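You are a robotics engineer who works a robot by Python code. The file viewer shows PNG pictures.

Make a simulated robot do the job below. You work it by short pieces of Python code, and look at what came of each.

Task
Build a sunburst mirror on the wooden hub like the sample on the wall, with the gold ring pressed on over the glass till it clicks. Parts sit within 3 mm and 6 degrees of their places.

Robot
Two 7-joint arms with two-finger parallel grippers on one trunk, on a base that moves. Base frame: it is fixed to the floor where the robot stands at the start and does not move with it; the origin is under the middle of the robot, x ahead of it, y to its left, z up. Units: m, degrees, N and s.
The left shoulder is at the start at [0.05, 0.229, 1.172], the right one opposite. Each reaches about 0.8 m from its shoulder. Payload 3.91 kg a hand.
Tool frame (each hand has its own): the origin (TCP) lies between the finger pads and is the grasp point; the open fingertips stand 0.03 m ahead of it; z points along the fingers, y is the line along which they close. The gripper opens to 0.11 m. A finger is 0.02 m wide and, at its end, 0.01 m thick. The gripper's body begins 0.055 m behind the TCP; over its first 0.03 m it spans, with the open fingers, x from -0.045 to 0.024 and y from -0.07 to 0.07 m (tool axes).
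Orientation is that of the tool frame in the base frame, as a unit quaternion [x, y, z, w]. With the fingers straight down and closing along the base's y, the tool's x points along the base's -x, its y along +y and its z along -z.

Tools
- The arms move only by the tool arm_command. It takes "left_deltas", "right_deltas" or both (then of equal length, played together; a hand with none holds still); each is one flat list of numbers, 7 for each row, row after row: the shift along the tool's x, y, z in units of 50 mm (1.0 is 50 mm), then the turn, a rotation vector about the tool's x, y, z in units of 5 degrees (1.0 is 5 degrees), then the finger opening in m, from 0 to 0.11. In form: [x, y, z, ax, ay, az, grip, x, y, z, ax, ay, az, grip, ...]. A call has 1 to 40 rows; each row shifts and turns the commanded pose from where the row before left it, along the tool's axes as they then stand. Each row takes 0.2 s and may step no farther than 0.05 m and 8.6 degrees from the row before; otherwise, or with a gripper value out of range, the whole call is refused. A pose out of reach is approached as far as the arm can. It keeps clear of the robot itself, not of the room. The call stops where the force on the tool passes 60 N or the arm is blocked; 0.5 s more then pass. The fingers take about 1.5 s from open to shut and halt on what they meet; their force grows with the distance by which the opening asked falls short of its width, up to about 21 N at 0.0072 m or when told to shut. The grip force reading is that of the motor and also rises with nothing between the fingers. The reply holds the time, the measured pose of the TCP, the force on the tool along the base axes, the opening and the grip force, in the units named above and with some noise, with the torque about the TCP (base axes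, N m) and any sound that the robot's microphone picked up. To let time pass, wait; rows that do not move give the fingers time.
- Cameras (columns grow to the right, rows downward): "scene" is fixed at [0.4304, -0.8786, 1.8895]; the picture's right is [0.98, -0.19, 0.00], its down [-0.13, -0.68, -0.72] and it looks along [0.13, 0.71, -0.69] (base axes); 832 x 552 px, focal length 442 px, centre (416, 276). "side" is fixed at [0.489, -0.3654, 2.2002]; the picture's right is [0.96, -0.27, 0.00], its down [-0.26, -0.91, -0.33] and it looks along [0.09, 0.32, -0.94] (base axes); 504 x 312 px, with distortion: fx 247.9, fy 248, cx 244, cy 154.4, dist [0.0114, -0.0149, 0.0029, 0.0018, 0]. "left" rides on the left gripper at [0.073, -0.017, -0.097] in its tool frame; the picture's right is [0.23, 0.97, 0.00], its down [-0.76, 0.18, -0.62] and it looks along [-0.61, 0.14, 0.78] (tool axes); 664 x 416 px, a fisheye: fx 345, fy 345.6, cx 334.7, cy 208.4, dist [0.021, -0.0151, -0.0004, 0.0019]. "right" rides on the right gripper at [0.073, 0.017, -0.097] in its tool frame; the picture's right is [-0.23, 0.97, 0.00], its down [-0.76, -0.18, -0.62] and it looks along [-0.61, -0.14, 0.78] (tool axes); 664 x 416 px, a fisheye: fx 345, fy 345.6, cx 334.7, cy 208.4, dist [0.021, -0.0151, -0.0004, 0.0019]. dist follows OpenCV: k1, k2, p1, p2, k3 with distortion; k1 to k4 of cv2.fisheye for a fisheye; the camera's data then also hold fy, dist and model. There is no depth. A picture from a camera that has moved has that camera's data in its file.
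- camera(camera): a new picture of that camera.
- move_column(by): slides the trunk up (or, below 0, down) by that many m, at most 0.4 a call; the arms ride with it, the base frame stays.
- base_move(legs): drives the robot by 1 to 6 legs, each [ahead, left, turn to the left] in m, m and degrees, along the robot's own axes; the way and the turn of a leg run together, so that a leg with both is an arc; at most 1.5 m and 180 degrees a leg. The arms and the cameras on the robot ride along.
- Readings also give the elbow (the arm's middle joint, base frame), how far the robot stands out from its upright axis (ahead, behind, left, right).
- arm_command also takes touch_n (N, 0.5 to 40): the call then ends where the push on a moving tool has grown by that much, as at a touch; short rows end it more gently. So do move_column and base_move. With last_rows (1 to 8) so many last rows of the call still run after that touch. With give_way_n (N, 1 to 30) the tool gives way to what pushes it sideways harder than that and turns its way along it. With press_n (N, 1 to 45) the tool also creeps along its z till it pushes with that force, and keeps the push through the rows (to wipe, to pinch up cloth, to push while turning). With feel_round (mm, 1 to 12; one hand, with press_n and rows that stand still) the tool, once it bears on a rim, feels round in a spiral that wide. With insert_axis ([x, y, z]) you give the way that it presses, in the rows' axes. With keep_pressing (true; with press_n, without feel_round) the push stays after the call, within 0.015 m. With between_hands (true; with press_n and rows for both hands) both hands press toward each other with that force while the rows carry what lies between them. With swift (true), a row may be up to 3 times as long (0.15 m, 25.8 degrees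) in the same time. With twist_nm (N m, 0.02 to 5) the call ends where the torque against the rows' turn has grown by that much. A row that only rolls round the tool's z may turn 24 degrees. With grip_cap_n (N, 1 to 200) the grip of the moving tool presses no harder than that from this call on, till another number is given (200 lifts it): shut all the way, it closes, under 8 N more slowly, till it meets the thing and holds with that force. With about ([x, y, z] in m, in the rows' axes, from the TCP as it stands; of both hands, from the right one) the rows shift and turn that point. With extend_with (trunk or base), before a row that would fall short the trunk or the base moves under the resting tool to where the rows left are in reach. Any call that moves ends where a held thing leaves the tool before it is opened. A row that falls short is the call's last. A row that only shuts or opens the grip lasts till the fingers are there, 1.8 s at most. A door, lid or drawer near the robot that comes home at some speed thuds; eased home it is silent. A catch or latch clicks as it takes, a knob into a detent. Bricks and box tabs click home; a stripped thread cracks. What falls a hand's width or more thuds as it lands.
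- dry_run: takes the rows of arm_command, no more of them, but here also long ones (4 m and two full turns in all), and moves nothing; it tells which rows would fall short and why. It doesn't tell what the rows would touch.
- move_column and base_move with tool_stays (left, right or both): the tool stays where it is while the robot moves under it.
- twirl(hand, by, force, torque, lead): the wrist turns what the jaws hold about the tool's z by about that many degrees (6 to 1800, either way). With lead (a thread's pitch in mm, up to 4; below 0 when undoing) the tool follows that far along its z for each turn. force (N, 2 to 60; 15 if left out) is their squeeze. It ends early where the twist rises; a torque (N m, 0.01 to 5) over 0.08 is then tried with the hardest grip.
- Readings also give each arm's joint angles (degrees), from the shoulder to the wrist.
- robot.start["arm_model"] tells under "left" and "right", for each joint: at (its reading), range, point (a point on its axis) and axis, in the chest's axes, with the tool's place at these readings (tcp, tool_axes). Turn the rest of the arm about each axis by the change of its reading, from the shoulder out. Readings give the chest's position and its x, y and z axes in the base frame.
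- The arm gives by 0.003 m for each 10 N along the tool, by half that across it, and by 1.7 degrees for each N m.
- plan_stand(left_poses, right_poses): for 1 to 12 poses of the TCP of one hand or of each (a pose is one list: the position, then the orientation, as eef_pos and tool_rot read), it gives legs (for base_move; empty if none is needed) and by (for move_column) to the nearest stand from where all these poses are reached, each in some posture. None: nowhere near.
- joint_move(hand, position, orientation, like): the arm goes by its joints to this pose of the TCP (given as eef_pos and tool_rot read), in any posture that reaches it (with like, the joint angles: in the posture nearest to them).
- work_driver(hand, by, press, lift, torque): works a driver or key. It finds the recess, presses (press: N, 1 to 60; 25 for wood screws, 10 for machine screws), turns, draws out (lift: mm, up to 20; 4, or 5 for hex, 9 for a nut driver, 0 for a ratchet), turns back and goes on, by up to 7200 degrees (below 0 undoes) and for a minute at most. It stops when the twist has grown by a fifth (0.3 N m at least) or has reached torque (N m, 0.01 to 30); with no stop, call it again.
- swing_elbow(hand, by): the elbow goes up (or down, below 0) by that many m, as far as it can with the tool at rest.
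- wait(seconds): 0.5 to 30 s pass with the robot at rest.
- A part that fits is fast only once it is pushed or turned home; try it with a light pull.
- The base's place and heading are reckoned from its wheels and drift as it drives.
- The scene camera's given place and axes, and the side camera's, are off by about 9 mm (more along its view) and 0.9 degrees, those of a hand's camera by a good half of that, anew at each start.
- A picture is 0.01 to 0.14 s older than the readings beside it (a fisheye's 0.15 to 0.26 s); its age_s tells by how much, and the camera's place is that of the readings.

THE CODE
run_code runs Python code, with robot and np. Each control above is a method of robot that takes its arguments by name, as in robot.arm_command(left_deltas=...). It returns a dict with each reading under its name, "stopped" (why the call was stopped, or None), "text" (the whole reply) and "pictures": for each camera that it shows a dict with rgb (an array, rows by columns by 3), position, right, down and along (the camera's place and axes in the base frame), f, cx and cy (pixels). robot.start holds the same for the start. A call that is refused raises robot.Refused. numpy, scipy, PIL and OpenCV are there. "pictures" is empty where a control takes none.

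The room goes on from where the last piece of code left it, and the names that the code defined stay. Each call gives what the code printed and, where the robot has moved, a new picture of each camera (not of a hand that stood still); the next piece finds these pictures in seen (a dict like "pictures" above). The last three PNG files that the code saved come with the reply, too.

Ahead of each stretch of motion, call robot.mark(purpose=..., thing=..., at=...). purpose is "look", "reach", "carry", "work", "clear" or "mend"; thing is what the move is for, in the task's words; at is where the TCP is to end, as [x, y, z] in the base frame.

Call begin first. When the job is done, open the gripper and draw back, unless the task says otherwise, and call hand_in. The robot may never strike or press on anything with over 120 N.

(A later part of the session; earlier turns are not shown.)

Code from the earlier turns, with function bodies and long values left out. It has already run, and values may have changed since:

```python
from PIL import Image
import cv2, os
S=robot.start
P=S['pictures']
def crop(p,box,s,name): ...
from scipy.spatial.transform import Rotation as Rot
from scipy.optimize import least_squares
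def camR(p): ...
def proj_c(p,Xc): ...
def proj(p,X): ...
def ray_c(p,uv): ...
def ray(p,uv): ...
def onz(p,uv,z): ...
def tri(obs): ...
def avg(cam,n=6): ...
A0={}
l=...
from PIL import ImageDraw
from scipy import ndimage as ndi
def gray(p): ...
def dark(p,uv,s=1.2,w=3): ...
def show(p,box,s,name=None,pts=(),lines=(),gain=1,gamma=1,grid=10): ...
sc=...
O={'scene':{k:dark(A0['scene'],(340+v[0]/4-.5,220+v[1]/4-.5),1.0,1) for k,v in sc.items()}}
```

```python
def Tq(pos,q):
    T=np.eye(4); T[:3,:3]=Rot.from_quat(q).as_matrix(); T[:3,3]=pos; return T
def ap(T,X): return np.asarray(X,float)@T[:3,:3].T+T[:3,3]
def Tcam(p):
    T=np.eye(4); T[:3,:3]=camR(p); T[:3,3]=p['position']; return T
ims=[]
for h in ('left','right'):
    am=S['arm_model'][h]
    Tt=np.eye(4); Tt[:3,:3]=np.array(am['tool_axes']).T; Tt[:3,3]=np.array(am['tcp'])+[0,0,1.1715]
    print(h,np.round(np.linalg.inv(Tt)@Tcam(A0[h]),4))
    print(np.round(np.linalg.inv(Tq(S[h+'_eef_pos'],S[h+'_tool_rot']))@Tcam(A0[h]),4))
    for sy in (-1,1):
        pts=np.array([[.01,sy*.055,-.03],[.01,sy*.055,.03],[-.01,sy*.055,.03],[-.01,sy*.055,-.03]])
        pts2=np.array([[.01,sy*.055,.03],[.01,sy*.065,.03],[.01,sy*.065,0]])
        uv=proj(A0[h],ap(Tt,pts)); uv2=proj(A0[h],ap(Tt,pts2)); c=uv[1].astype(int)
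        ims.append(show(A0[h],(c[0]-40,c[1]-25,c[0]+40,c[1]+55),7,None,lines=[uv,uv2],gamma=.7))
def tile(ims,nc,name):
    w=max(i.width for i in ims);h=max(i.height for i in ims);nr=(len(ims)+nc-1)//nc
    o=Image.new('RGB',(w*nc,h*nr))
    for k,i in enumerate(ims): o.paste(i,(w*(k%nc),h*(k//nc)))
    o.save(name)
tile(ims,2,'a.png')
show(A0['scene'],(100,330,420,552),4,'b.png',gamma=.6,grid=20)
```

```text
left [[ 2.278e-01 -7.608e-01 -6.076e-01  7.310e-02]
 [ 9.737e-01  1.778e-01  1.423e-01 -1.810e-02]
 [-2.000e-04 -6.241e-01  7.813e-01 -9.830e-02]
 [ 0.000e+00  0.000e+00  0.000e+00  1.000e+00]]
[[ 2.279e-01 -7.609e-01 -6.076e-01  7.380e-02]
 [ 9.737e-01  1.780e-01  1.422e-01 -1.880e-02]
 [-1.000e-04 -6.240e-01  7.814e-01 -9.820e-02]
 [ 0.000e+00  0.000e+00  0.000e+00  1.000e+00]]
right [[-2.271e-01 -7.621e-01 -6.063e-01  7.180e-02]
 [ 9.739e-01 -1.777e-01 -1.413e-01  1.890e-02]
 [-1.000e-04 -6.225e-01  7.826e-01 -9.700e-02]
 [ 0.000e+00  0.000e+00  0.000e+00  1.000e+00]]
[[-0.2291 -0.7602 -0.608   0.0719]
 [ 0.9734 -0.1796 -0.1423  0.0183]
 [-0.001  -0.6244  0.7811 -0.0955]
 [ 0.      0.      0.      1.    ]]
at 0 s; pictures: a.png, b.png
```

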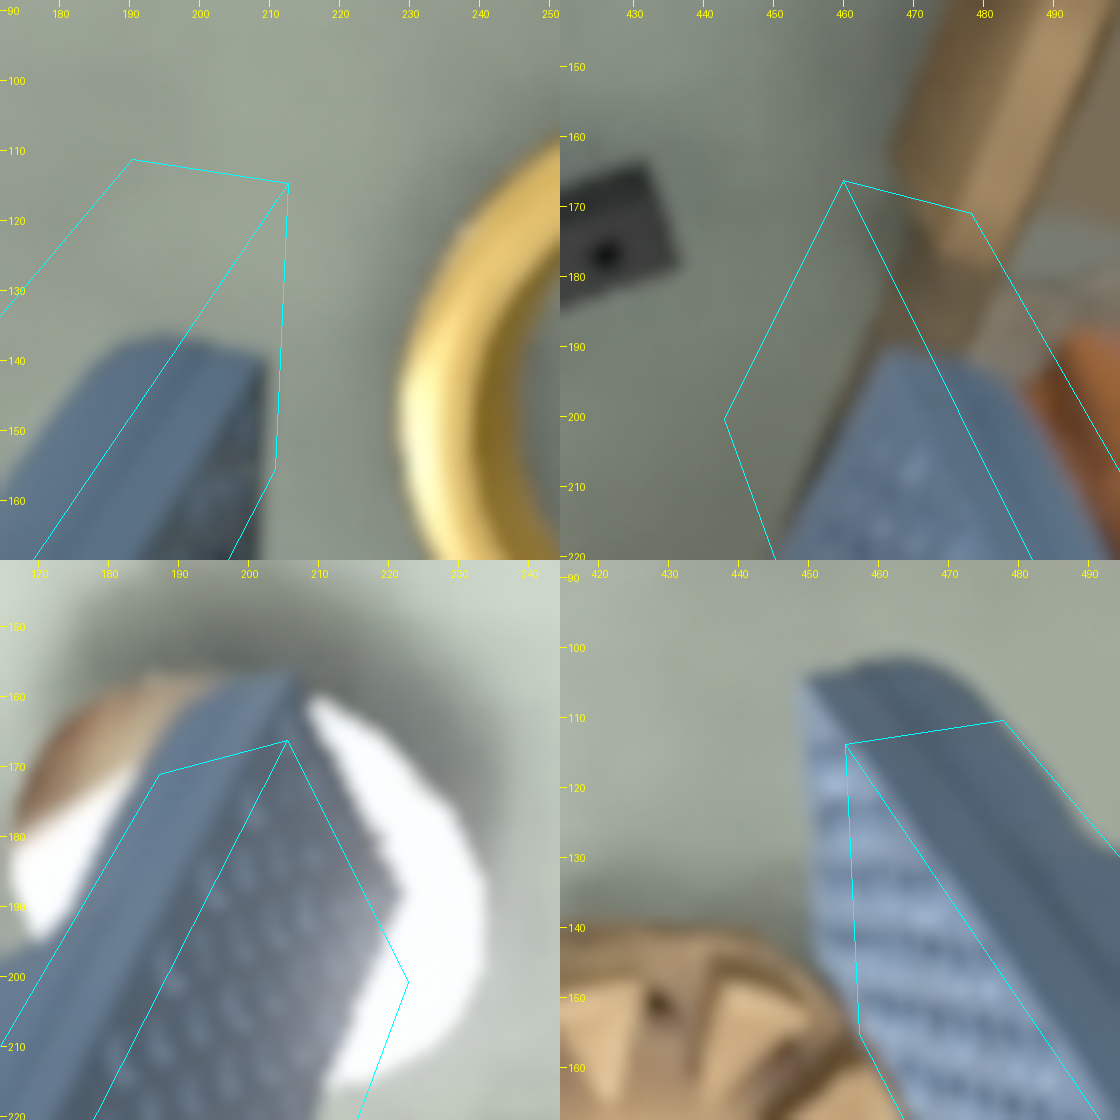

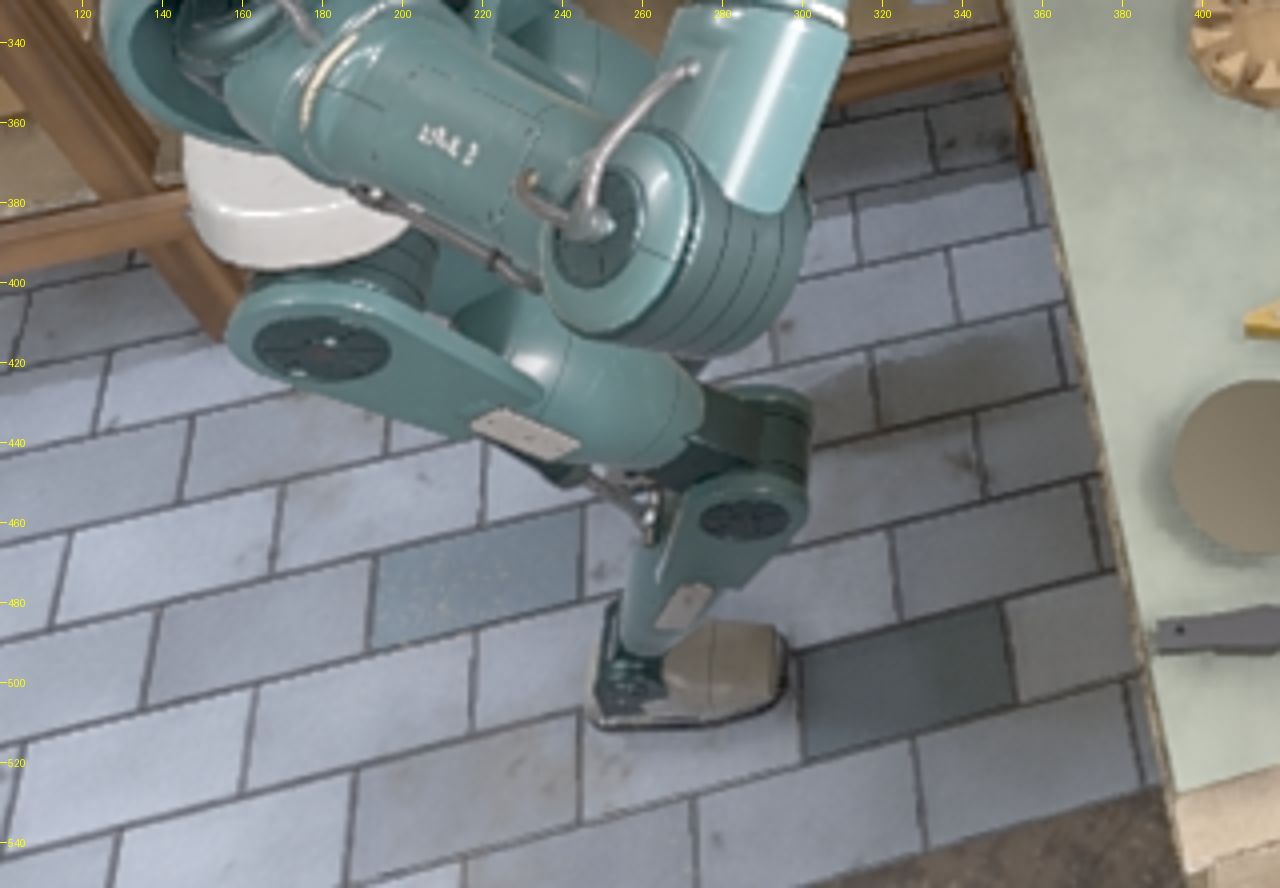

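```python
ims=[show(A0['left'],(110,125,230,305),5,gamma=.6),show(A0['left'],(440,175,560,355),5,gamma=.6)]
tile(ims,2,'a.png')
ims=[show(A0['right'],(120,140,240,290),5,gamma=.6),show(A0['right'],(435,85,555,235),5,gamma=.6)]
tile(ims,2,'b.png')
ims=[show(A0['left'],(45,15,155,135),7,gamma=.8),show(A0['right'],(370,120,480,240),7,gamma=.8)]
tile(ims,2,'c.png')
```

```text
at 0 s; pictures: a.png, b.png, c.png
```

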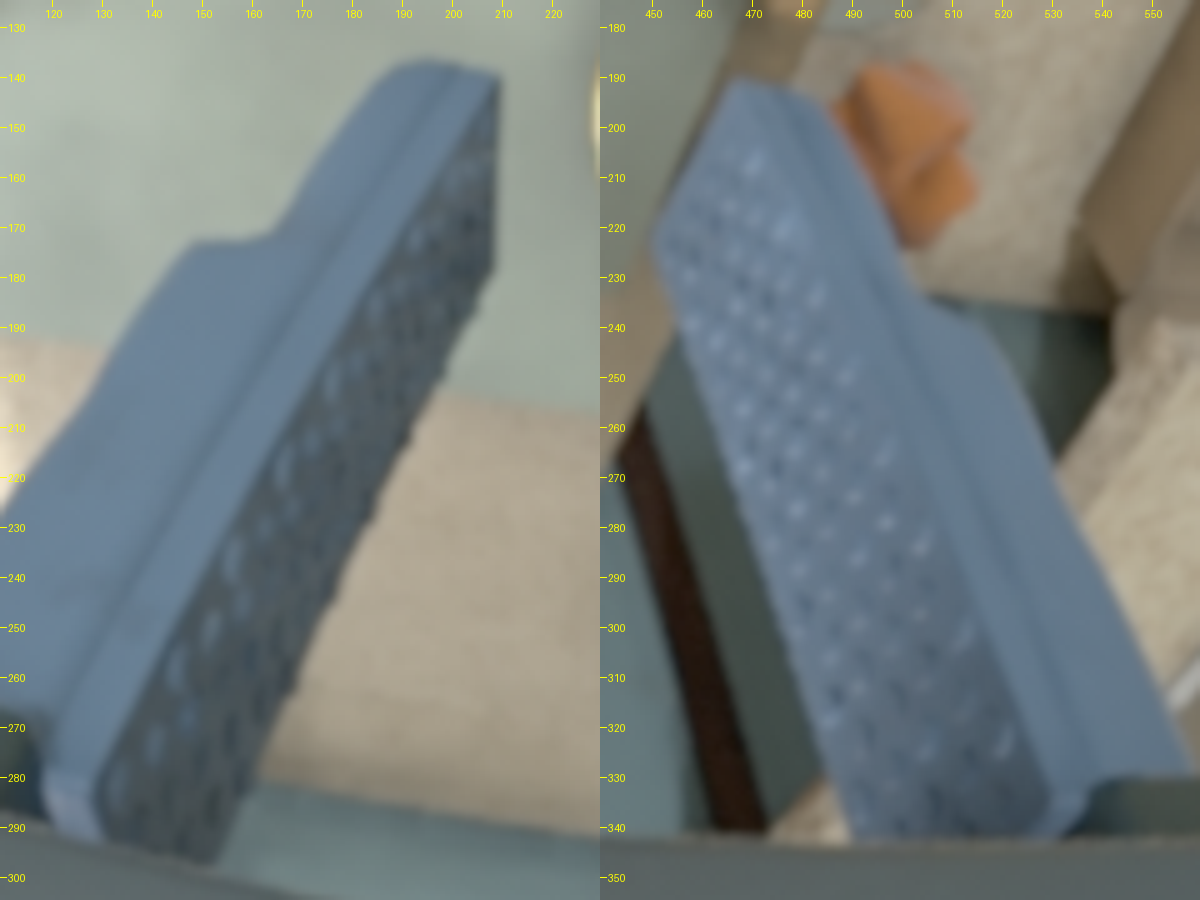

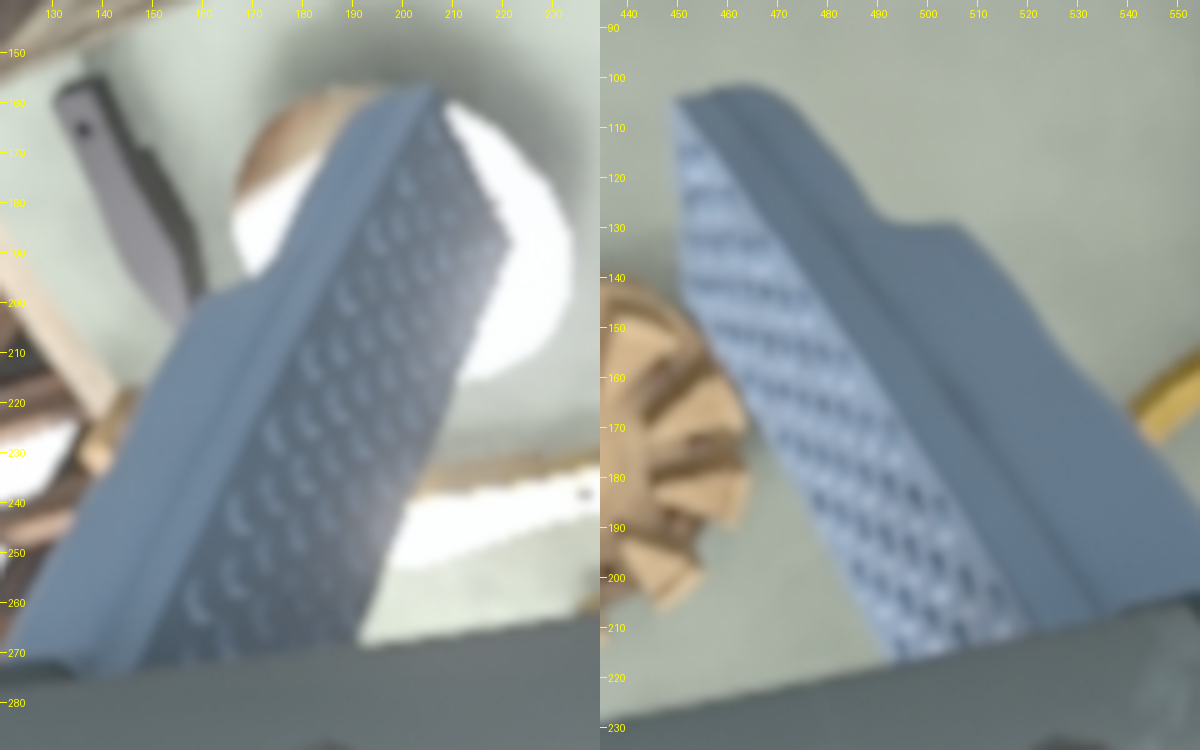

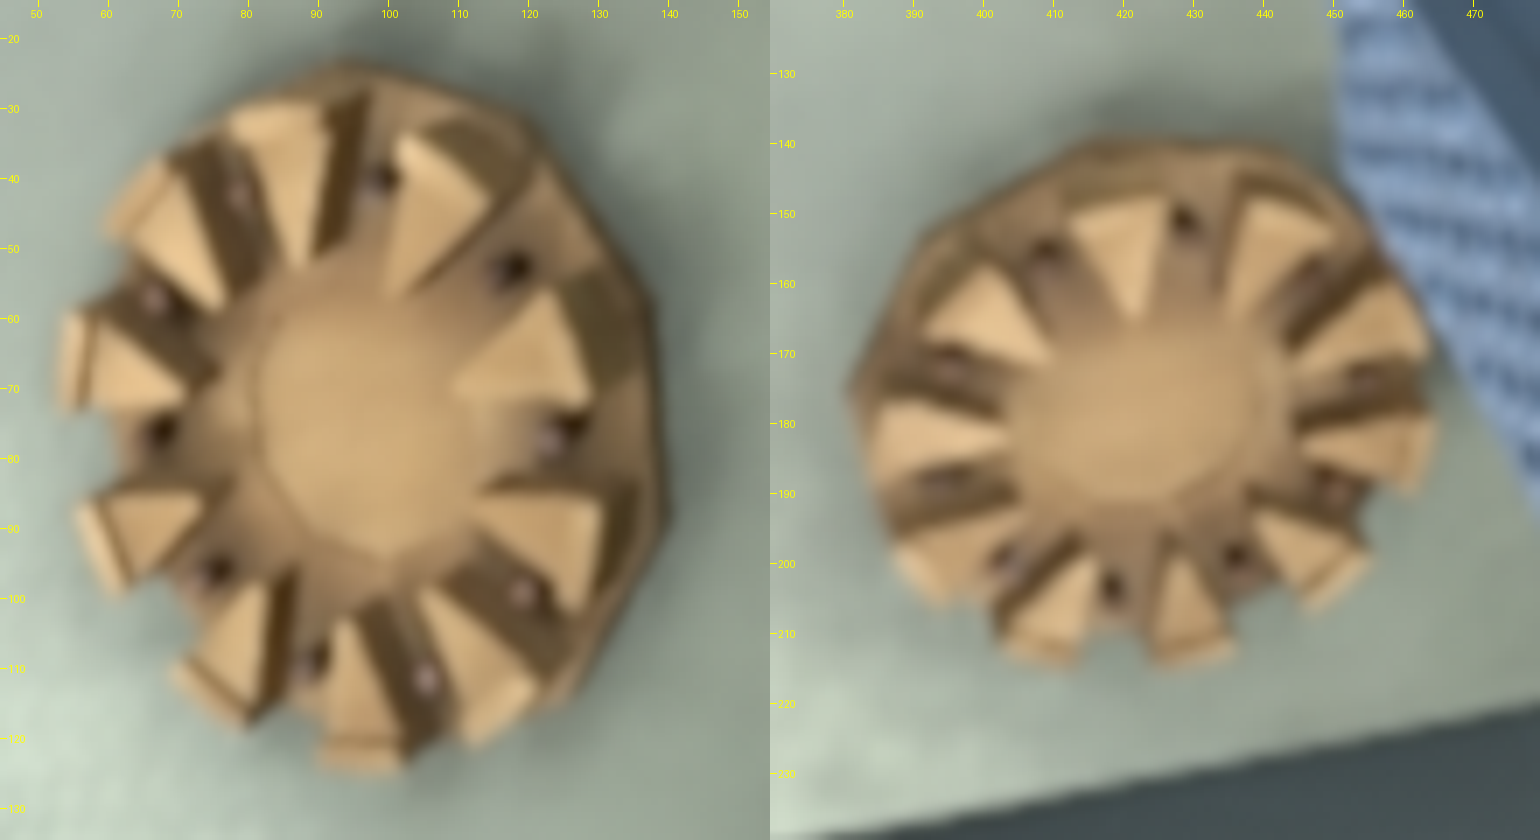

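```python
np.set_printoptions(precision=4,suppress=True,linewidth=160)
for i in range(3):
    r=robot.wait(seconds=0.5)
    c=robot.camera(camera='left')['pictures']['left']; c2=robot.camera(camera='right')['pictures']['right']
    print(r['left_eef_pos'],r['left_tool_rot'],c['position'],c['along'],r['right_eef_pos'],r['right_tool_rot'],c2['position'],r['robot x, y, heading'])
print(r['text'])
tile([show(A0['left'],(90,300,260,390),4,gamma=.6),show(A0['left'],(440,330,610,416),4,gamma=.6),show(A0['right'],(70,260,240,350),4,gamma=.6),show(A0['right'],(400,210,570,300),4,gamma=.6)],2,'a.png')
```

```text
[0.5351, 0.1641, 1.1477] [0.0, 1.0, 0.0, 0.0] [0.4613 0.1453 1.246 ] [ 0.6076  0.1421 -0.7815] [0.3687, -0.193, 1.1959] [-0.001, 1.0, 0.0, -0.001] [ 0.297  -0.1748  1.2914] [0.0001, -0.003, -0.2]
[0.5351, 0.1641, 1.1477] [0.0, 1.0, 0.0, 0.0] [0.4612 0.1453 1.2459] [ 0.6076  0.1421 -0.7815] [0.3687, -0.193, 1.1958] [-0.001, 1.0, 0.0, -0.001] [ 0.297  -0.1748  1.2914] [0.0001, -0.003, -0.2]
[0.5351, 0.1641, 1.1477] [0.0, 1.0, 0.0, 0.0] [0.4613 0.1453 1.2459] [ 0.6076  0.1422 -0.7815] [0.3687, -0.193, 1.1958] [-0.001, 1.0, 0.0, -0.001] [ 0.297  -0.1748  1.2914] [0.0001, -0.003, -0.2]
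time_s: 1.5
left_eef_pos: [0.5351, 0.1641, 1.1477]
left_tool_rot: [0.0, 1.0, 0.0, 0.0]
left_wrist_force: [-0.6, 0.1, -0.3]
left_mean force: [0.24, 0.16, 0.57]
left_torque: [-0.01, 0.01, 0.01]
left_gripper_width: 0.1099
left_finger_force: 0.1
left_joint angles: [102.7, 27.7, -79.3, 72.3, -83.9, 109.1, -133.3]
left_elbow: [0.3256, 0.3558, 1.2398]
right_eef_pos: [0.3687, -0.193, 1.1958]
right_tool_rot: [-0.001, 1.0, 0.0, -0.001]
right_wrist_force: [-0.7, -1.0, -0.2]
right_mean force: [-0.3, -0.37, -0.21]
right_torque: [-0.04, -0.03, 0.03]
right_gripper_width: 0.1102
right_finger_force: 0.2
right_joint angles: [108.3, 46.5, -70.8, 109.5, -65.2, 115.2, -109.2]
right_elbow: [0.2659, -0.4397, 1.2499]
trunk travel left (down, up): [-0.392, 0.111]
robot x, y, heading: [0.0001, -0.003, -0.2]
stands out: [0.583, 0.295, 0.424, 0.509]
chest position: [-0.0001, 0.0005, 1.1715]
chest axes: [[1.0, 0.0, 0.0], [0.0, 1.0, 0.0], [0.0, 0.0, 1.0]]
at 2 s; pictures: scene, side, a.png
```

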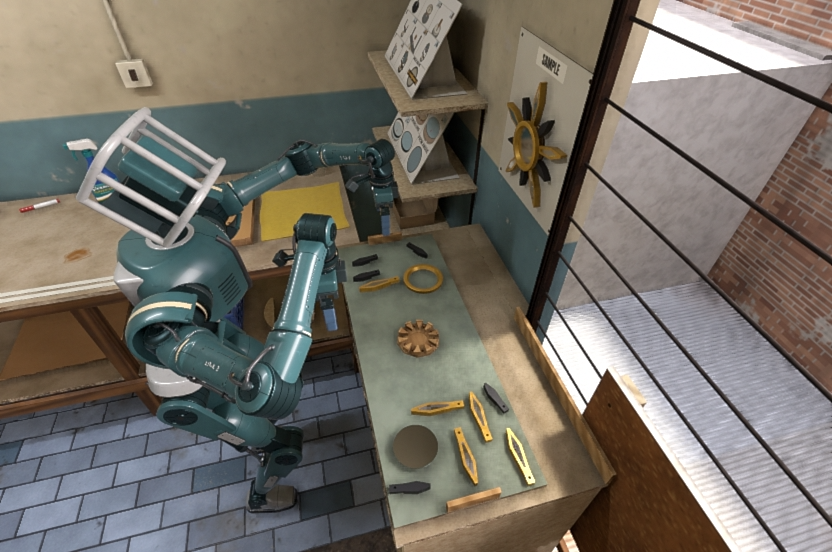

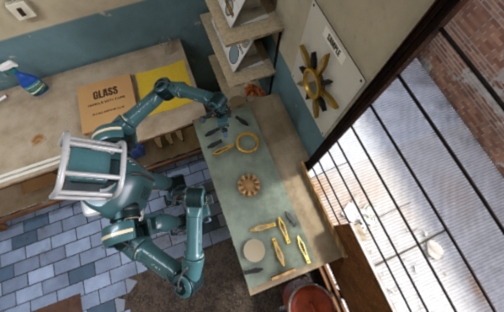

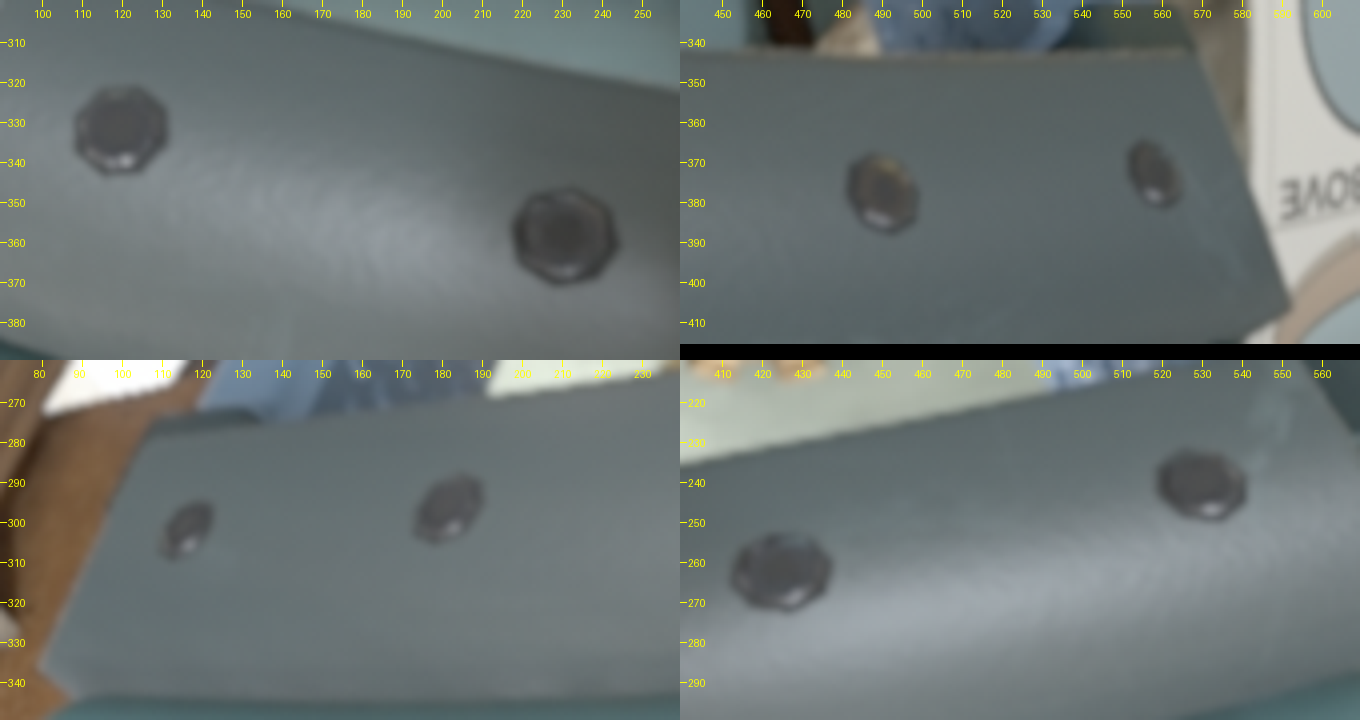

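```python
def T6(v):
    T=np.eye(4); T[:3,:3]=Rot.from_rotvec(v[3:6]).as_matrix(); T[:3,3]=v[:3]; return T
inv=np.linalg.inv
def orth(R):
    u,s,vt=np.linalg.svd(R); return u@vt
Mn={}
RL=orth(np.array([[.2279,-.7609,-.6076],[.9737,.178,.1422],[0,-.624,.7814]]))
RR=orth(np.array([[-.2279,-.7609,-.6076],[.9737,-.178,-.1422],[0,-.624,.7814]]))
for h,R_,y in (('left',RL,-.017),('right',RR,.017)):
    T=np.eye(4);T[:3,:3]=R_;T[:3,3]=[.073,y,-.097];Mn[h]=T
def Hof(p,h): return Tcam(p)@inv(Mn[h])
def withT(p,T):
    q=dict(p); q['position']=T[:3,3].copy(); q['right'],q['down'],q['along']=T[:3,0].copy(),T[:3,1].copy(),T[:3,2].copy(); return q
FO={'left':dict(c=[(209.6,139.6),(208.3,178.5),(466.3,189.7),(449.7,222)],
       l=[(-1,1,(129.5,279)),(-1,1,(169,209)),(-1,-1,(152,297)),(-1,-1,(180,235)),(1,-1,(489.5,341)),(1,-1,(469.5,280))],
       s=[(119.7,332),(230.6,358.3),(490,377.6),(558,373)]),
    'right':dict(c=[(206.5,156.2),(222.3,188),(448.7,104.2),(450.6,143)],
       l=[(-1,-1,(191,268)),(-1,-1,(206.5,227)),(1,-1,(492,217)),(1,-1,(471,180)),(1,1,(521,210)),(1,1,(485,157))],
       s=[(116.3,302),(181.5,296.6),(424.6,262.4),(529.8,240.7)])}
def fing_res(h,M,g):
    # g: half width, tip z, half open, screw x,z,y1,y2
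    q=withT(A0[h],M); f=FO[h]; hw,tz,ho,sx,sz,y1,y2=g; r=[]
    X=np.array([[hw,-ho,tz],[-hw,-ho,tz],[hw,ho,tz],[-hw,ho,tz]])
    r+=list(((proj(q,X)-f['c'])/.7).ravel())
    for sy,sxx,uv in f['l']:
        zs=np.linspace(-.05,.03,81); c=proj(q,np.c_[np.full(81,sxx*hw),np.full(81,sy*ho),zs])
        r.append((np.interp(uv[1],c[::-1,1],c[::-1,0])-uv[0])/1.2)
    X=np.array([[sx,-y2,sz],[sx,-y1,sz],[sx,y1,sz],[sx,y2,sz]])
    r+=list(((proj(q,X)-f['s'])/.7).ravel())
    return r
names=list(sc)
# hub tooth inner tips (index by order)
tipsL=[(87,54),(100,57.5),(108.5,70),(111.5,85),(104,98),(93.5,102),(82,97),(74.5,85),(71.5,70.5),(76.5,60)]
tipsR=[(421.5,166.5),(435,166.5),(443.5,172),(444,183),(438,192.5),(428,198),(415.5,198),(405.5,192.5),(404.5,182),(410.5,171.5)]
def ang(p,uv,c): 
    X=onz(p,np.array(uv),.9); X=X-X.mean(0); return np.degrees(np.arctan2(X[:,1],X[:,0]))
aL=ang(A0['left'],tipsL,0);aR=ang(A0['right'],tipsR,0);print(aL,aR)
kL=np.round((aL-10)/36);kR=np.round((aR-10)/36)
def unpack(x):
    M={h:Mn[h]@T6(x[6*i:6*i+6]) for i,h in enumerate(('left','right'))}
    C={h:withT(A0[h],Hof(A0[h],h)@M[h]) for h in M}
    C['scene']=withT(A0['scene'],Tcam(A0['scene'])@T6(x[12:18]))
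    return M,C,x[18:25],x[25],x[26:46].reshape(10,2),x[46:51]
def res(x):
    M,C,g,z,XY,hb=unpack(x); r=[]
    r+=list(x[:18]/np.array(([.006]*3+[.009]*3)*2+[.009,.009,.015]+[.016]*3))
    r+=[(g[0]-.01)/.001,(g[1]-.03)/.001,(g[2]-.055)/.0004]
    for h in M: r+=fing_res(h,M[h],g)
    for c in O:
        for k,uv in O[c].items():
            s=.4 if k[0]=='G' or c=='left' else .8
            r+=list((proj(C[c],np.r_[XY[names.index(k)],z])-uv)/s)
    for h,t,kk in (('left',tipsL,kL),('right',tipsR,kR)):
        a=hb[3]+np.radians(36*kk); X=np.c_[hb[0]+hb[4]*np.cos(a),hb[1]+hb[4]*np.sin(a),np.full(10,hb[2])]
        r+=list(((proj(C[h],X)-t)/.8).ravel())
    return np.array(r)
x0=np.r_[np.zeros(18),[.01,.03,.055,.024,-.06,.025,.05],.89,np.array([onz(A0['scene'],O['scene'][k],.89)[:2] for k in names]).ravel(),[.59,-.1,.9,.17,.025]]
sol=least_squares(res,x0,x_scale=.01); M,C,g,zt,XY,hb=unpack(sol.x)
sd=np.sqrt(np.diag(inv(sol.jac.T@sol.jac)))
print(sol.cost,len(sol.fun)); print(sol.x[:18].reshape(3,6)); print(sd[:18].reshape(3,6)); print(g,zt,sd[25],hb); print(dict(zip(names,XY))); print(np.round(sol.fun,1)); print(M)
def rect(p,z,xr,yr,res_=.0005,gain=1,gamma=1):
    xs=np.arange(xr[1],xr[0],-res_); ys=np.arange(yr[1],yr[0],-res_)
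    X,Y=np.meshgrid(xs,ys,indexing='ij'); uv=proj(p,np.stack([X,Y,np.full_like(X,z)],-1)).astype(np.float32)
    a=cv2.remap(p.get('rgbf',p['rgb']).astype(np.float32),uv[...,0],uv[...,1],cv2.INTER_CUBIC)
    im=Image.fromarray((255*(np.clip(a*gain,0,255)/255)**gamma).astype(np.uint8)); d=ImageDraw.Draw(im)
    st=.05 if res_>.0003 else .01
    for x in np.arange(np.ceil(xr[0]/st)*st,xr[1],st):
        Yp=(xr[1]-x)/res_; d.line([(0,Yp),(8,Yp)],fill=(255,255,0)); d.text((10,Yp-5),'%.2f'%x,fill=(255,255,0))
    for y in np.arange(np.ceil(yr[0]/st)*st,yr[1],st):
        Xp=(yr[1]-y)/res_; d.line([(Xp,0),(Xp,8)],fill=(255,255,0)); d.text((Xp-10,10),'%.2f'%y,fill=(255,255,0))
    return im
rect(C['scene'],zt,(.35,.95),(-.68,.42),.0008).save('a.png')
rect(C['right'],zt,(.35,.95),(-.68,.42),.0008).save('b.png')
rect(C['left'],zt,(.35,.95),(-.68,.42),.0008).save('c.png')
```

```text
[-174.1654  148.1495  112.869    78.3938   37.8565    3.1342  -32.2849  -68.4652 -105.3244 -137.2258] [-175.0326  145.1236  113.1812   76.1004   39.9939    5.8016  -32.5118  -68.8273 -104.0826 -141.0665]
22.28045211390349 147
[[-0.0015 -0.0095  0.0038  0.0056 -0.0045  0.0022]
 [ 0.0028  0.005  -0.0036 -0.008   0.0044  0.0037]
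 [-0.0016 -0.0045  0.001   0.003   0.005  -0.0051]]
[[0.0003 0.0008 0.0013 0.0038 0.0023 0.0016]
 [0.0003 0.0008 0.0013 0.003  0.002  0.0013]
 [0.0073 0.0073 0.006  0.0053 0.0053 0.0058]]
[ 0.0094  0.03    0.055   0.0228 -0.0625  0.025   0.0455] 0.9107606596364543 0.0024269235271022907 [ 0.5898 -0.1084  0.9091  0.0702  0.0292]
{'G1': array([0.5605, 0.1328]), 'K1': array([0.504 , 0.1759]), 'K2': array([0.5072, 0.2528]), 'K3': array([0.6397, 0.2921]), 'G2': array([ 0.6456, -0.3348]), 'G3': array([ 0.6911, -0.4259]), 'G4': array([ 0.6278, -0.4075]), 'G5': array([ 0.7521, -0.5363]), 'K4': array([ 0.7533, -0.3618]), 'K5': array([ 0.4602, -0.5033])}
[-0.2 -1.6  0.6  0.6 -0.5  0.2  0.5  0.8 -0.6 -0.9  0.5  0.4 -0.2 -0.5  0.1  0.2  0.3 -0.3 -0.6 -0.  -0.1  0.1 -0.2  0.6 -0.5  0.1  1.2 -0.7  0.7  0.4 -1.6
  1.   0.5 -0.3  0.2 -0.5  0.2 -0.1  0.5  0.1 -0.4 -0.1 -1.1  0.1  0.2  0.1  0.4 -0.3 -0.3  0.4 -1.1  0.2  0.1 -0.   1.1 -0.6  1.1 -0.3 -0.1  0.1  0.2  0.
  0.2 -0.6  0.1  0.4 -0.1  0.1  0.2 -1.4  0.6  0.8 -0.1 -0.1  0.  -0.   0.   0.2 -0.4 -0.   0.   0.   0.  -0.4  0.4 -0.1 -0.3  0.1 -0.   0.1  0.1  0.2 -0.3
  0.3  0.3 -0.5  0.1 -0.5  0.3 -0.3  0.5 -0.   0.1 -0.3 -0.1  0.4  0.2  0.7 -0.6 -0.2  0.4  0.1  0.3 -1.5  0.7  0.6 -0.7  0.3 -0.4  0.2  0.1 -0.8  0.8  0.3
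  0.9  0.4 -1.4  0.2 -1.3 -0.8 -0.8 -0.6  0.9  0.5 -0.   0.5  0.2 -0.7  0.5 -0.   0.3  1.5 -0.4 -0.   0.1 -0.5  0.4]
{'left': array([[ 0.2235, -0.7647, -0.6043,  0.0776],
       [ 0.9747,  0.1767,  0.1368, -0.0196],
       [ 0.0021, -0.6196,  0.7849, -0.0881],
       [ 0.    ,  0.    ,  0.    ,  1.    ]]), 'right': array([[-0.228 , -0.7552, -0.6146,  0.0707],
       [ 0.9737, -0.1805, -0.1394,  0.0194],
       [-0.0057, -0.6302,  0.7764, -0.1029],
       [ 0.    ,  0.    ,  0.    ,  1.    ]])}
at 2 s; pictures: a.png, b.png, c.png
```

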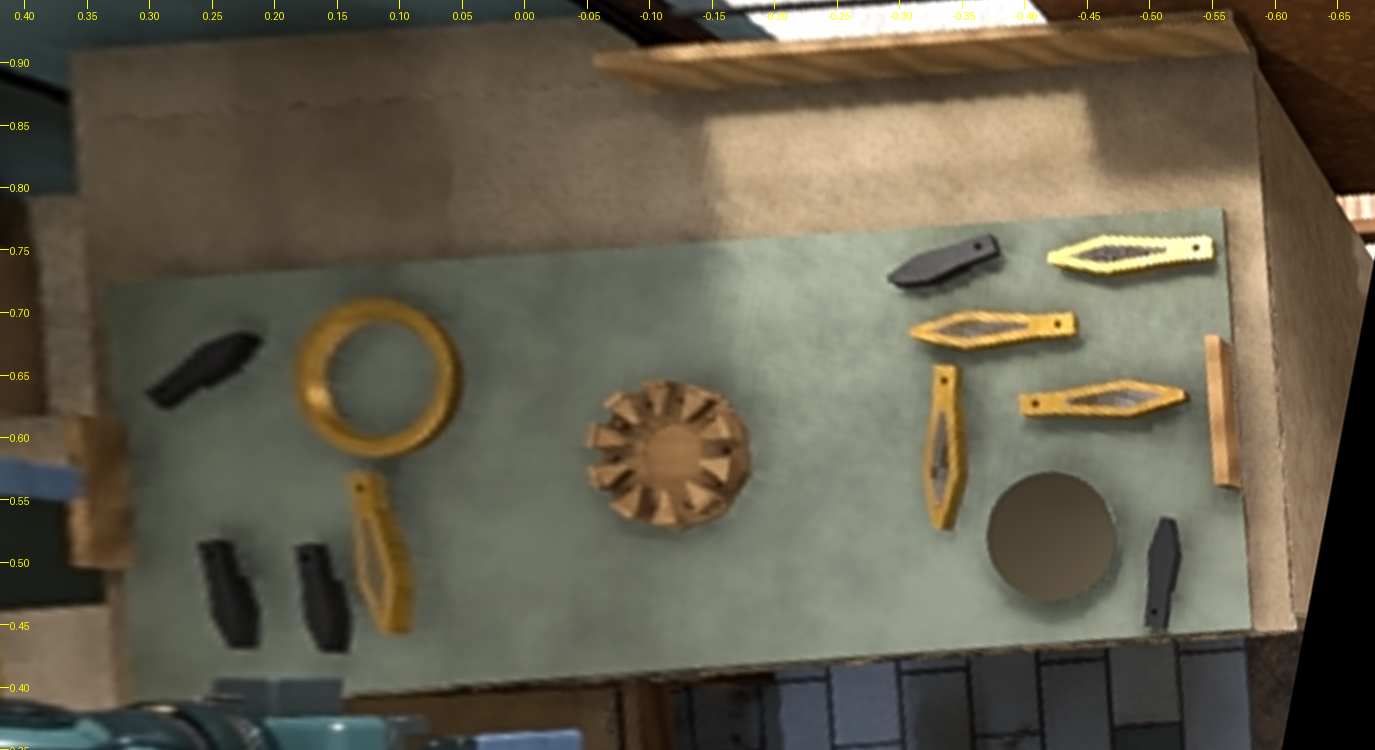

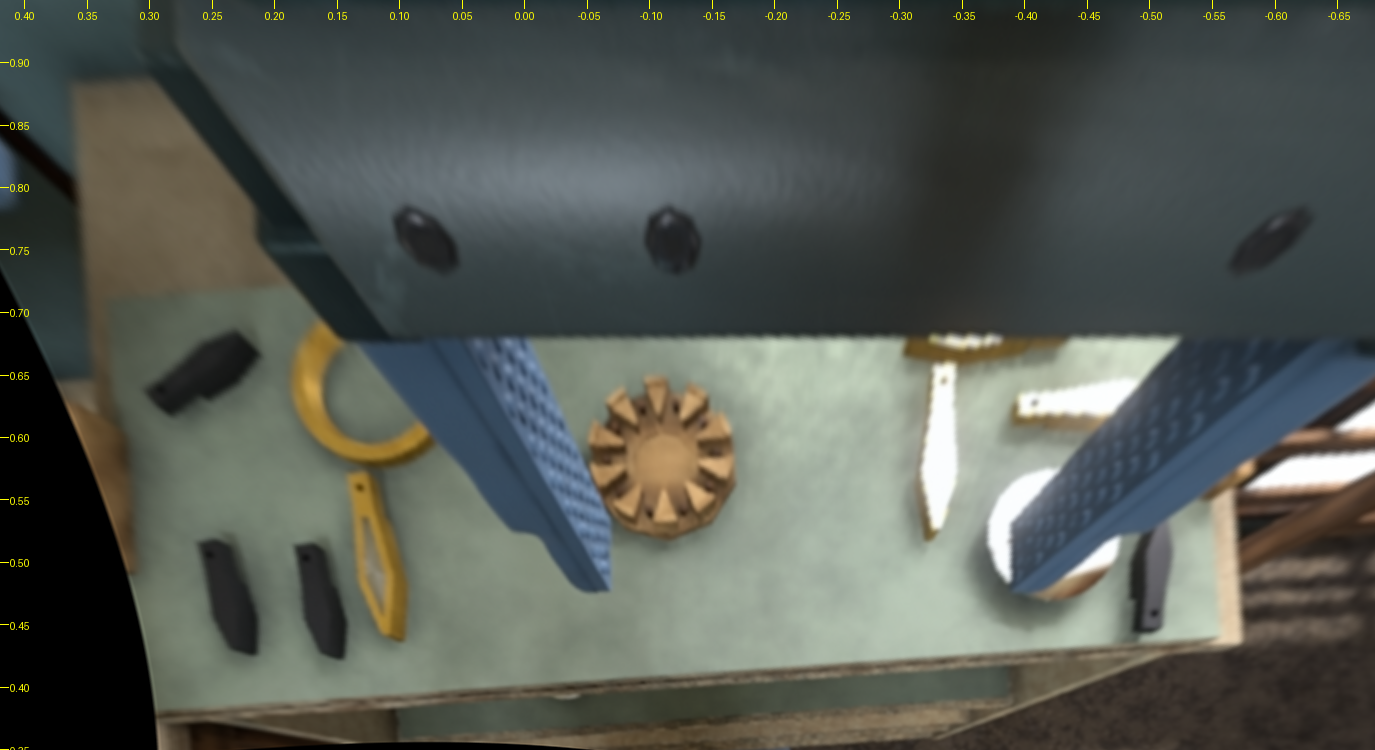

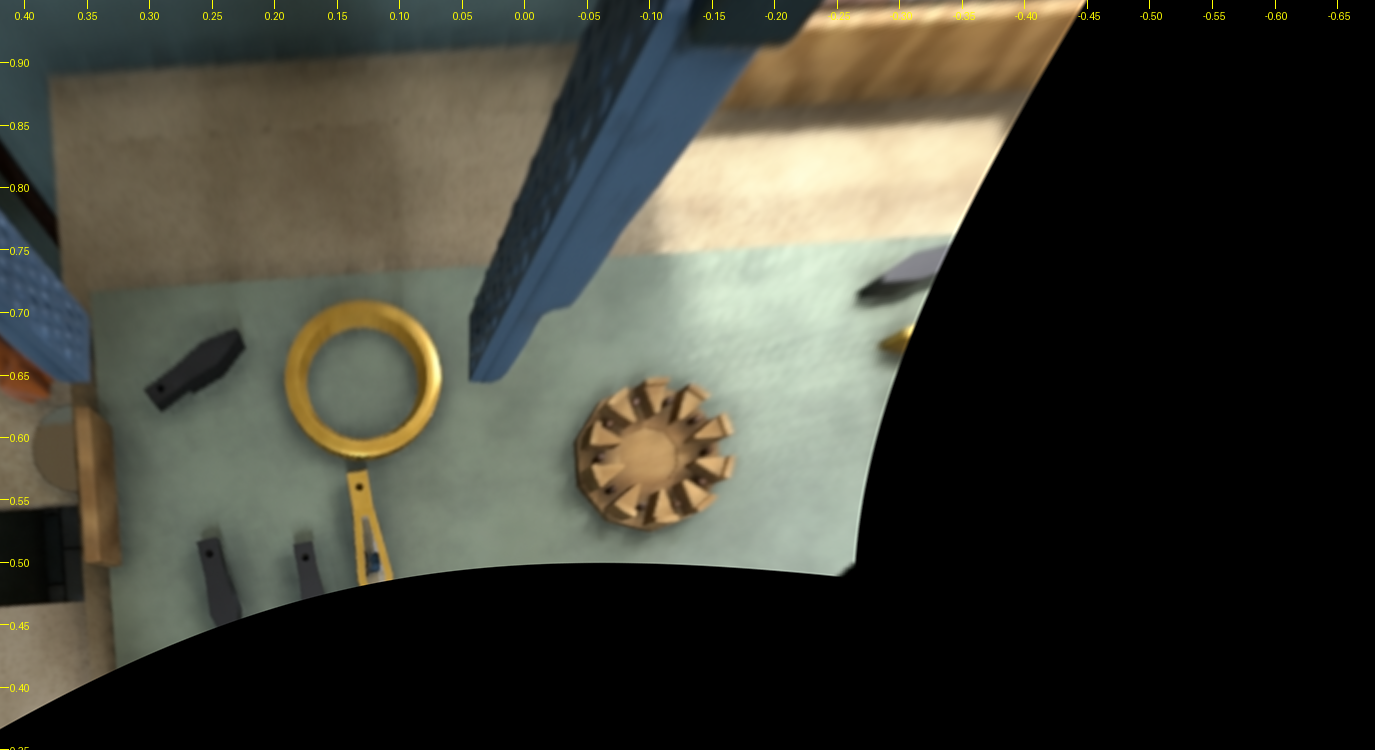

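```python
def quad(p,q,w,h,gamma=.7):
    Hm=cv2.getPerspectiveTransform(np.float32(q),np.float32([[0,0],[w,0],[w,h],[0,h]]))
    a=cv2.warpPerspective(p['rgbf'],Hm,(w,h),flags=cv2.INTER_CUBIC)
    return Image.fromarray((255*(np.clip(a,0,255)/255)**gamma).astype(np.uint8))
Xs,_=tri([(C['scene'],(524.5,146)),(A0['side'],(310.5,83))]); print(Xs,_)
th=np.radians(3.7); ey=np.array([-np.sin(th),np.cos(th),0]); u=np.arange(.25,-.25,-.0008)
ims=[]
for p in (C['scene'],A0['side']):
    X=Xs+np.array([.01,0,0])+u[None,:,None]*ey+u[:,None,None]*np.array([0,0,1]); uv=proj(p,X).astype(np.float32)
    a=cv2.remap(p['rgbf'],uv[...,0],uv[...,1],cv2.INTER_CUBIC); ims.append(Image.fromarray((255*(np.clip(a,0,255)/255)**.7).astype(np.uint8)))
tile(ims,2,'a.png')
tile([quad(A0['scene'],[(423,-30),(462,4),(412,98),(384.5,56)],600,600),quad(A0['scene'],[(420,80),(454,112),(412,184),(387,134)],600,600)],2,'b.png')
print('knee',[onz(C['scene'],np.array((302.,440.)),z) for z in (.35,.45,.55)],'toe',onz(C['scene'],np.array((297.,495.)),0))
print('shelf',tri([(C['scene'],(401,114)),(A0['side'],(227,45))]),tri([(C['scene'],(401,197)),(A0['side'],(230,85))]))
```

```text
[0.9322 0.1653 1.3154] [array([-0.4,  0.1]), array([ 0.3, -0. ])]
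knee [array([ 0.1743, -0.0658,  0.35  ]), array([ 0.1909, -0.1183,  0.45  ]), array([ 0.2074, -0.1707,  0.55  ])] toe [ 0.0953 -0.1156  0.    ]
shelf (array([0.646 , 0.4811, 1.2903]), [array([ 0.6, -0. ]), array([-0.4,  0.1])]) (array([0.6429, 0.485 , 0.9761]), [array([ 0.9, -0.1]), array([-0.6,  0.1])])
at 2 s; pictures: a.png, b.png
```

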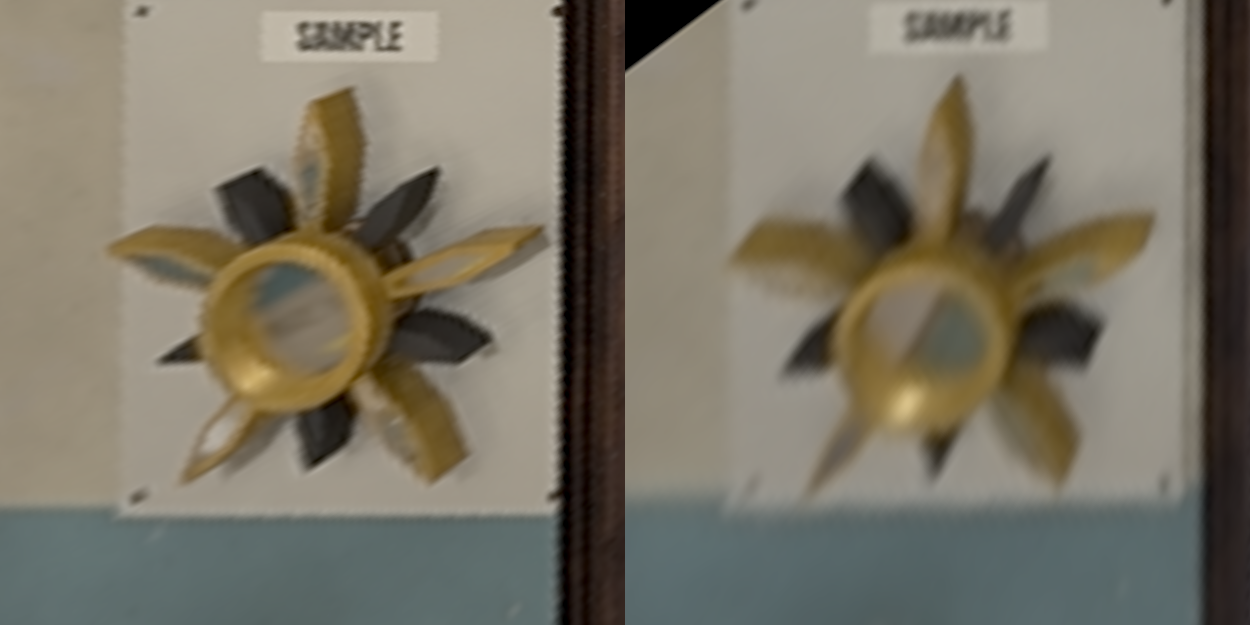

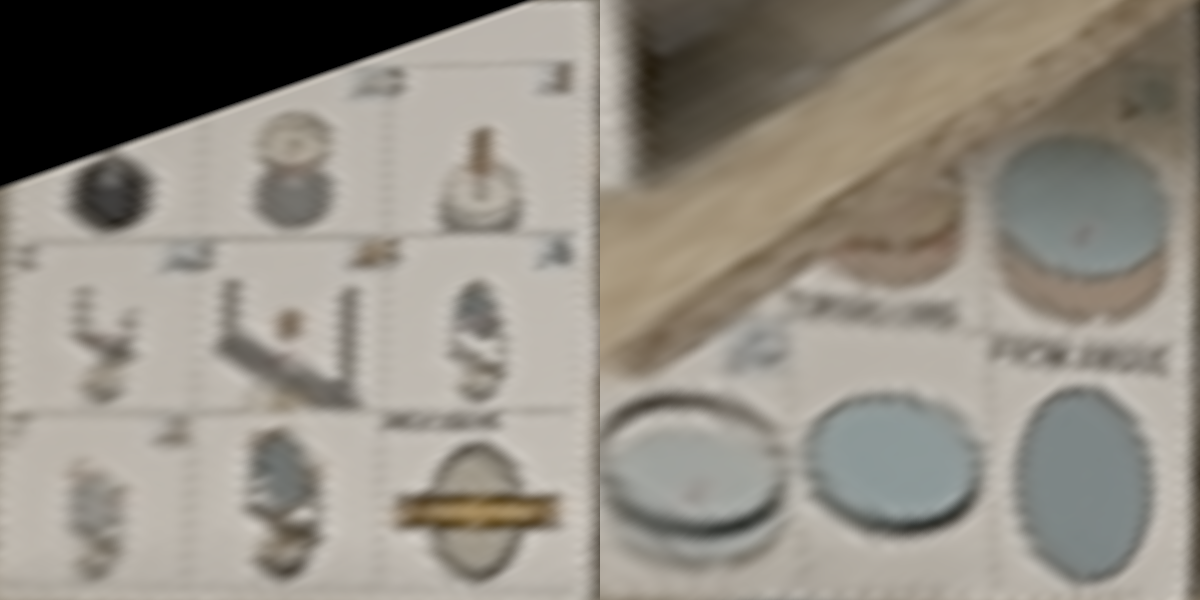

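```python
def Tdown(x,y,z,psi):
    a=np.radians(psi); T=np.eye(4); ex=np.array([np.cos(a),np.sin(a),0]); ez=np.array([0,0,-1.]); T[:3,:3]=np.c_[ex,np.cross(ez,ex),ez]; T[:3,3]=[x,y,z]; return T
def pose7(T): return [float(v) for v in np.r_[T[:3,3],Rot.from_matrix(T[:3,:3]).as_quat()]]
def U(a): return np.array([np.cos(np.radians(a)),np.sin(np.radians(a))])
RA={'G1':189.5,'K1':192,'K2':195,'K3':306,'G2':178,'G3':93,'G4':273.5,'G5':94,'K4':109,'K5':354}
RH=dict(zip(names,XY))
Lp=[pose7(Tdown(*(RH[k]+.046*U(RA[k])),.927,RA[k])) for k in ('G1','K1','K2','K3')]+[pose7(Tdown(*(hb[:2]+.09*U(a)),.927,a)) for a in (22,94,130,166)]
Rp=[pose7(Tdown(*(RH[k]+.046*U(RA[k])),.927,RA[k]+180)) for k in ('G2','G3','G4','G5','K4','K5')]+[pose7(Tdown(*(hb[:2]+.09*U(a)),.927,a+180)) for a in (58,202,238,274,310,346)]
print(robot.plan_stand(left_poses=Lp,right_poses=Rp))
show(A0['side'],(100,130,260,300),6,'a.png',gamma=.6)
```

```text
{'stopped': None, 'text': 'legs: None\nby: None', 'legs': None, 'by': None, 'pictures': {}}
at 2 s; pictures: scene, side, a.png
```

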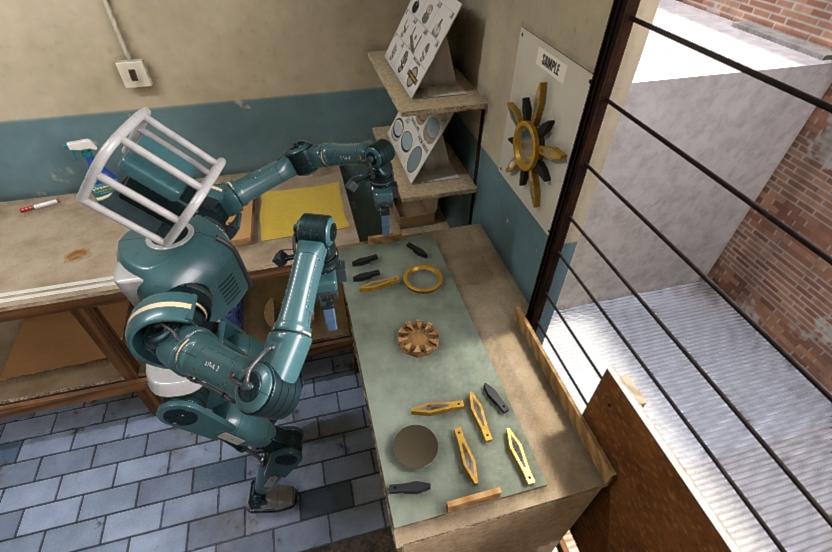

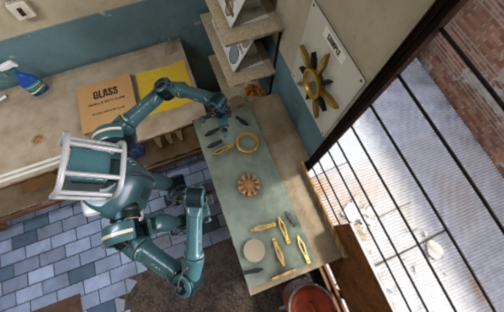

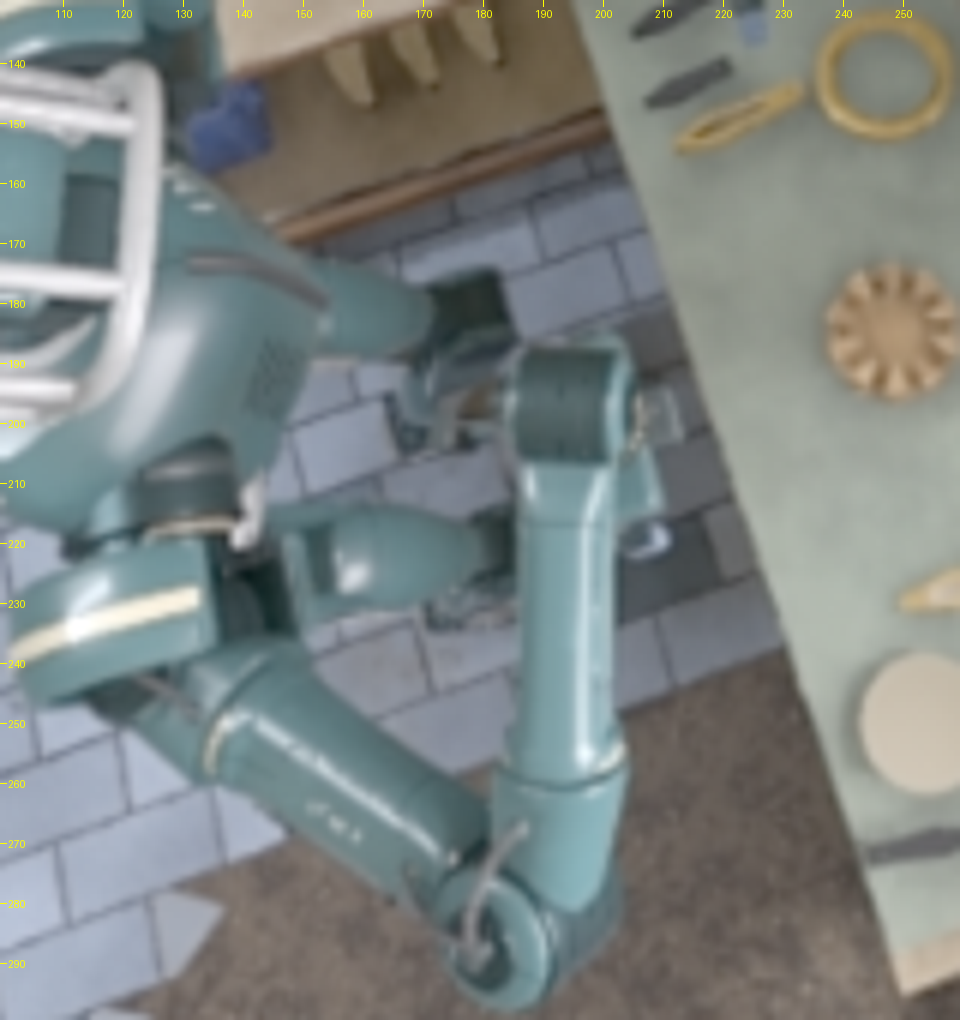

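```python
print('L',robot.plan_stand(left_poses=Lp)['text'])
print('R',robot.plan_stand(right_poses=Rp)['text'])
print('R G5',robot.plan_stand(right_poses=[Rp[3]])['text'])
print('all-G5',robot.plan_stand(left_poses=Lp,right_poses=Rp[:3]+Rp[4:])['text'])
print('all-22',robot.plan_stand(left_poses=Lp[:4]+Lp[5:],right_poses=Rp)['text'])
print('knee',[onz(A0['side'],np.array((184.,180.)),z) for z in (.35,.45)])
def fk(h,q):
    am=S['arm_model'][h]; T=np.eye(4); pts=[]
    for i in range(7):
        a=np.array(am['axis'][i]);p=np.array(am['point'][i]); pts.append(ap(T,p))
        R=Rot.from_rotvec(a/np.linalg.norm(a)*np.radians(q[i]-am['at'][i])).as_matrix(); J=np.eye(4);J[:3,:3]=R;J[:3,3]=p-R@p; T=T@J
    E=np.eye(4);E[:3,:3]=np.array(am['tool_axes']).T;E[:3,3]=am['tcp']
    return T@E,np.array(pts)
for h in ('left','right'):
    q=list(S['arm_model'][h]['at'])
    for e in (2,10,20,30,40):
        q[3]=e; T,pts=fk(h,q); print(h,e,np.linalg.norm(pts[5]-pts[1]))
```

```text
L legs: [[0.075, -0.075, 0.0], [0.0, 0.0, -30.0]]
by: 0.0
R legs: [[0.075, -0.075, 0.0], [0.0, 0.0, 30.0]]
by: 0.0
R G5 legs: [[0.075, -0.225, 0.0], [0.0, 0.0, 60.0]]
by: 0.0
all-G5 legs: None
by: None
all-22 legs: None
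by: None
knee [array([0.1705, 0.1895, 0.35  ]), array([0.1877, 0.1595, 0.45  ])]
left 2 0.6105598367613359
left 10 0.6111243456344574
left 20 0.6076452749336981
left 30 0.5995429151236756
left 40 0.5868789820399767
right 2 0.6106333806652419
right 10 0.6111921692485726
right 20 0.6077054905656127
right 30 0.5995950686370815
right 40 0.5869226808752406
at 2 s; pictures: scene, side
```

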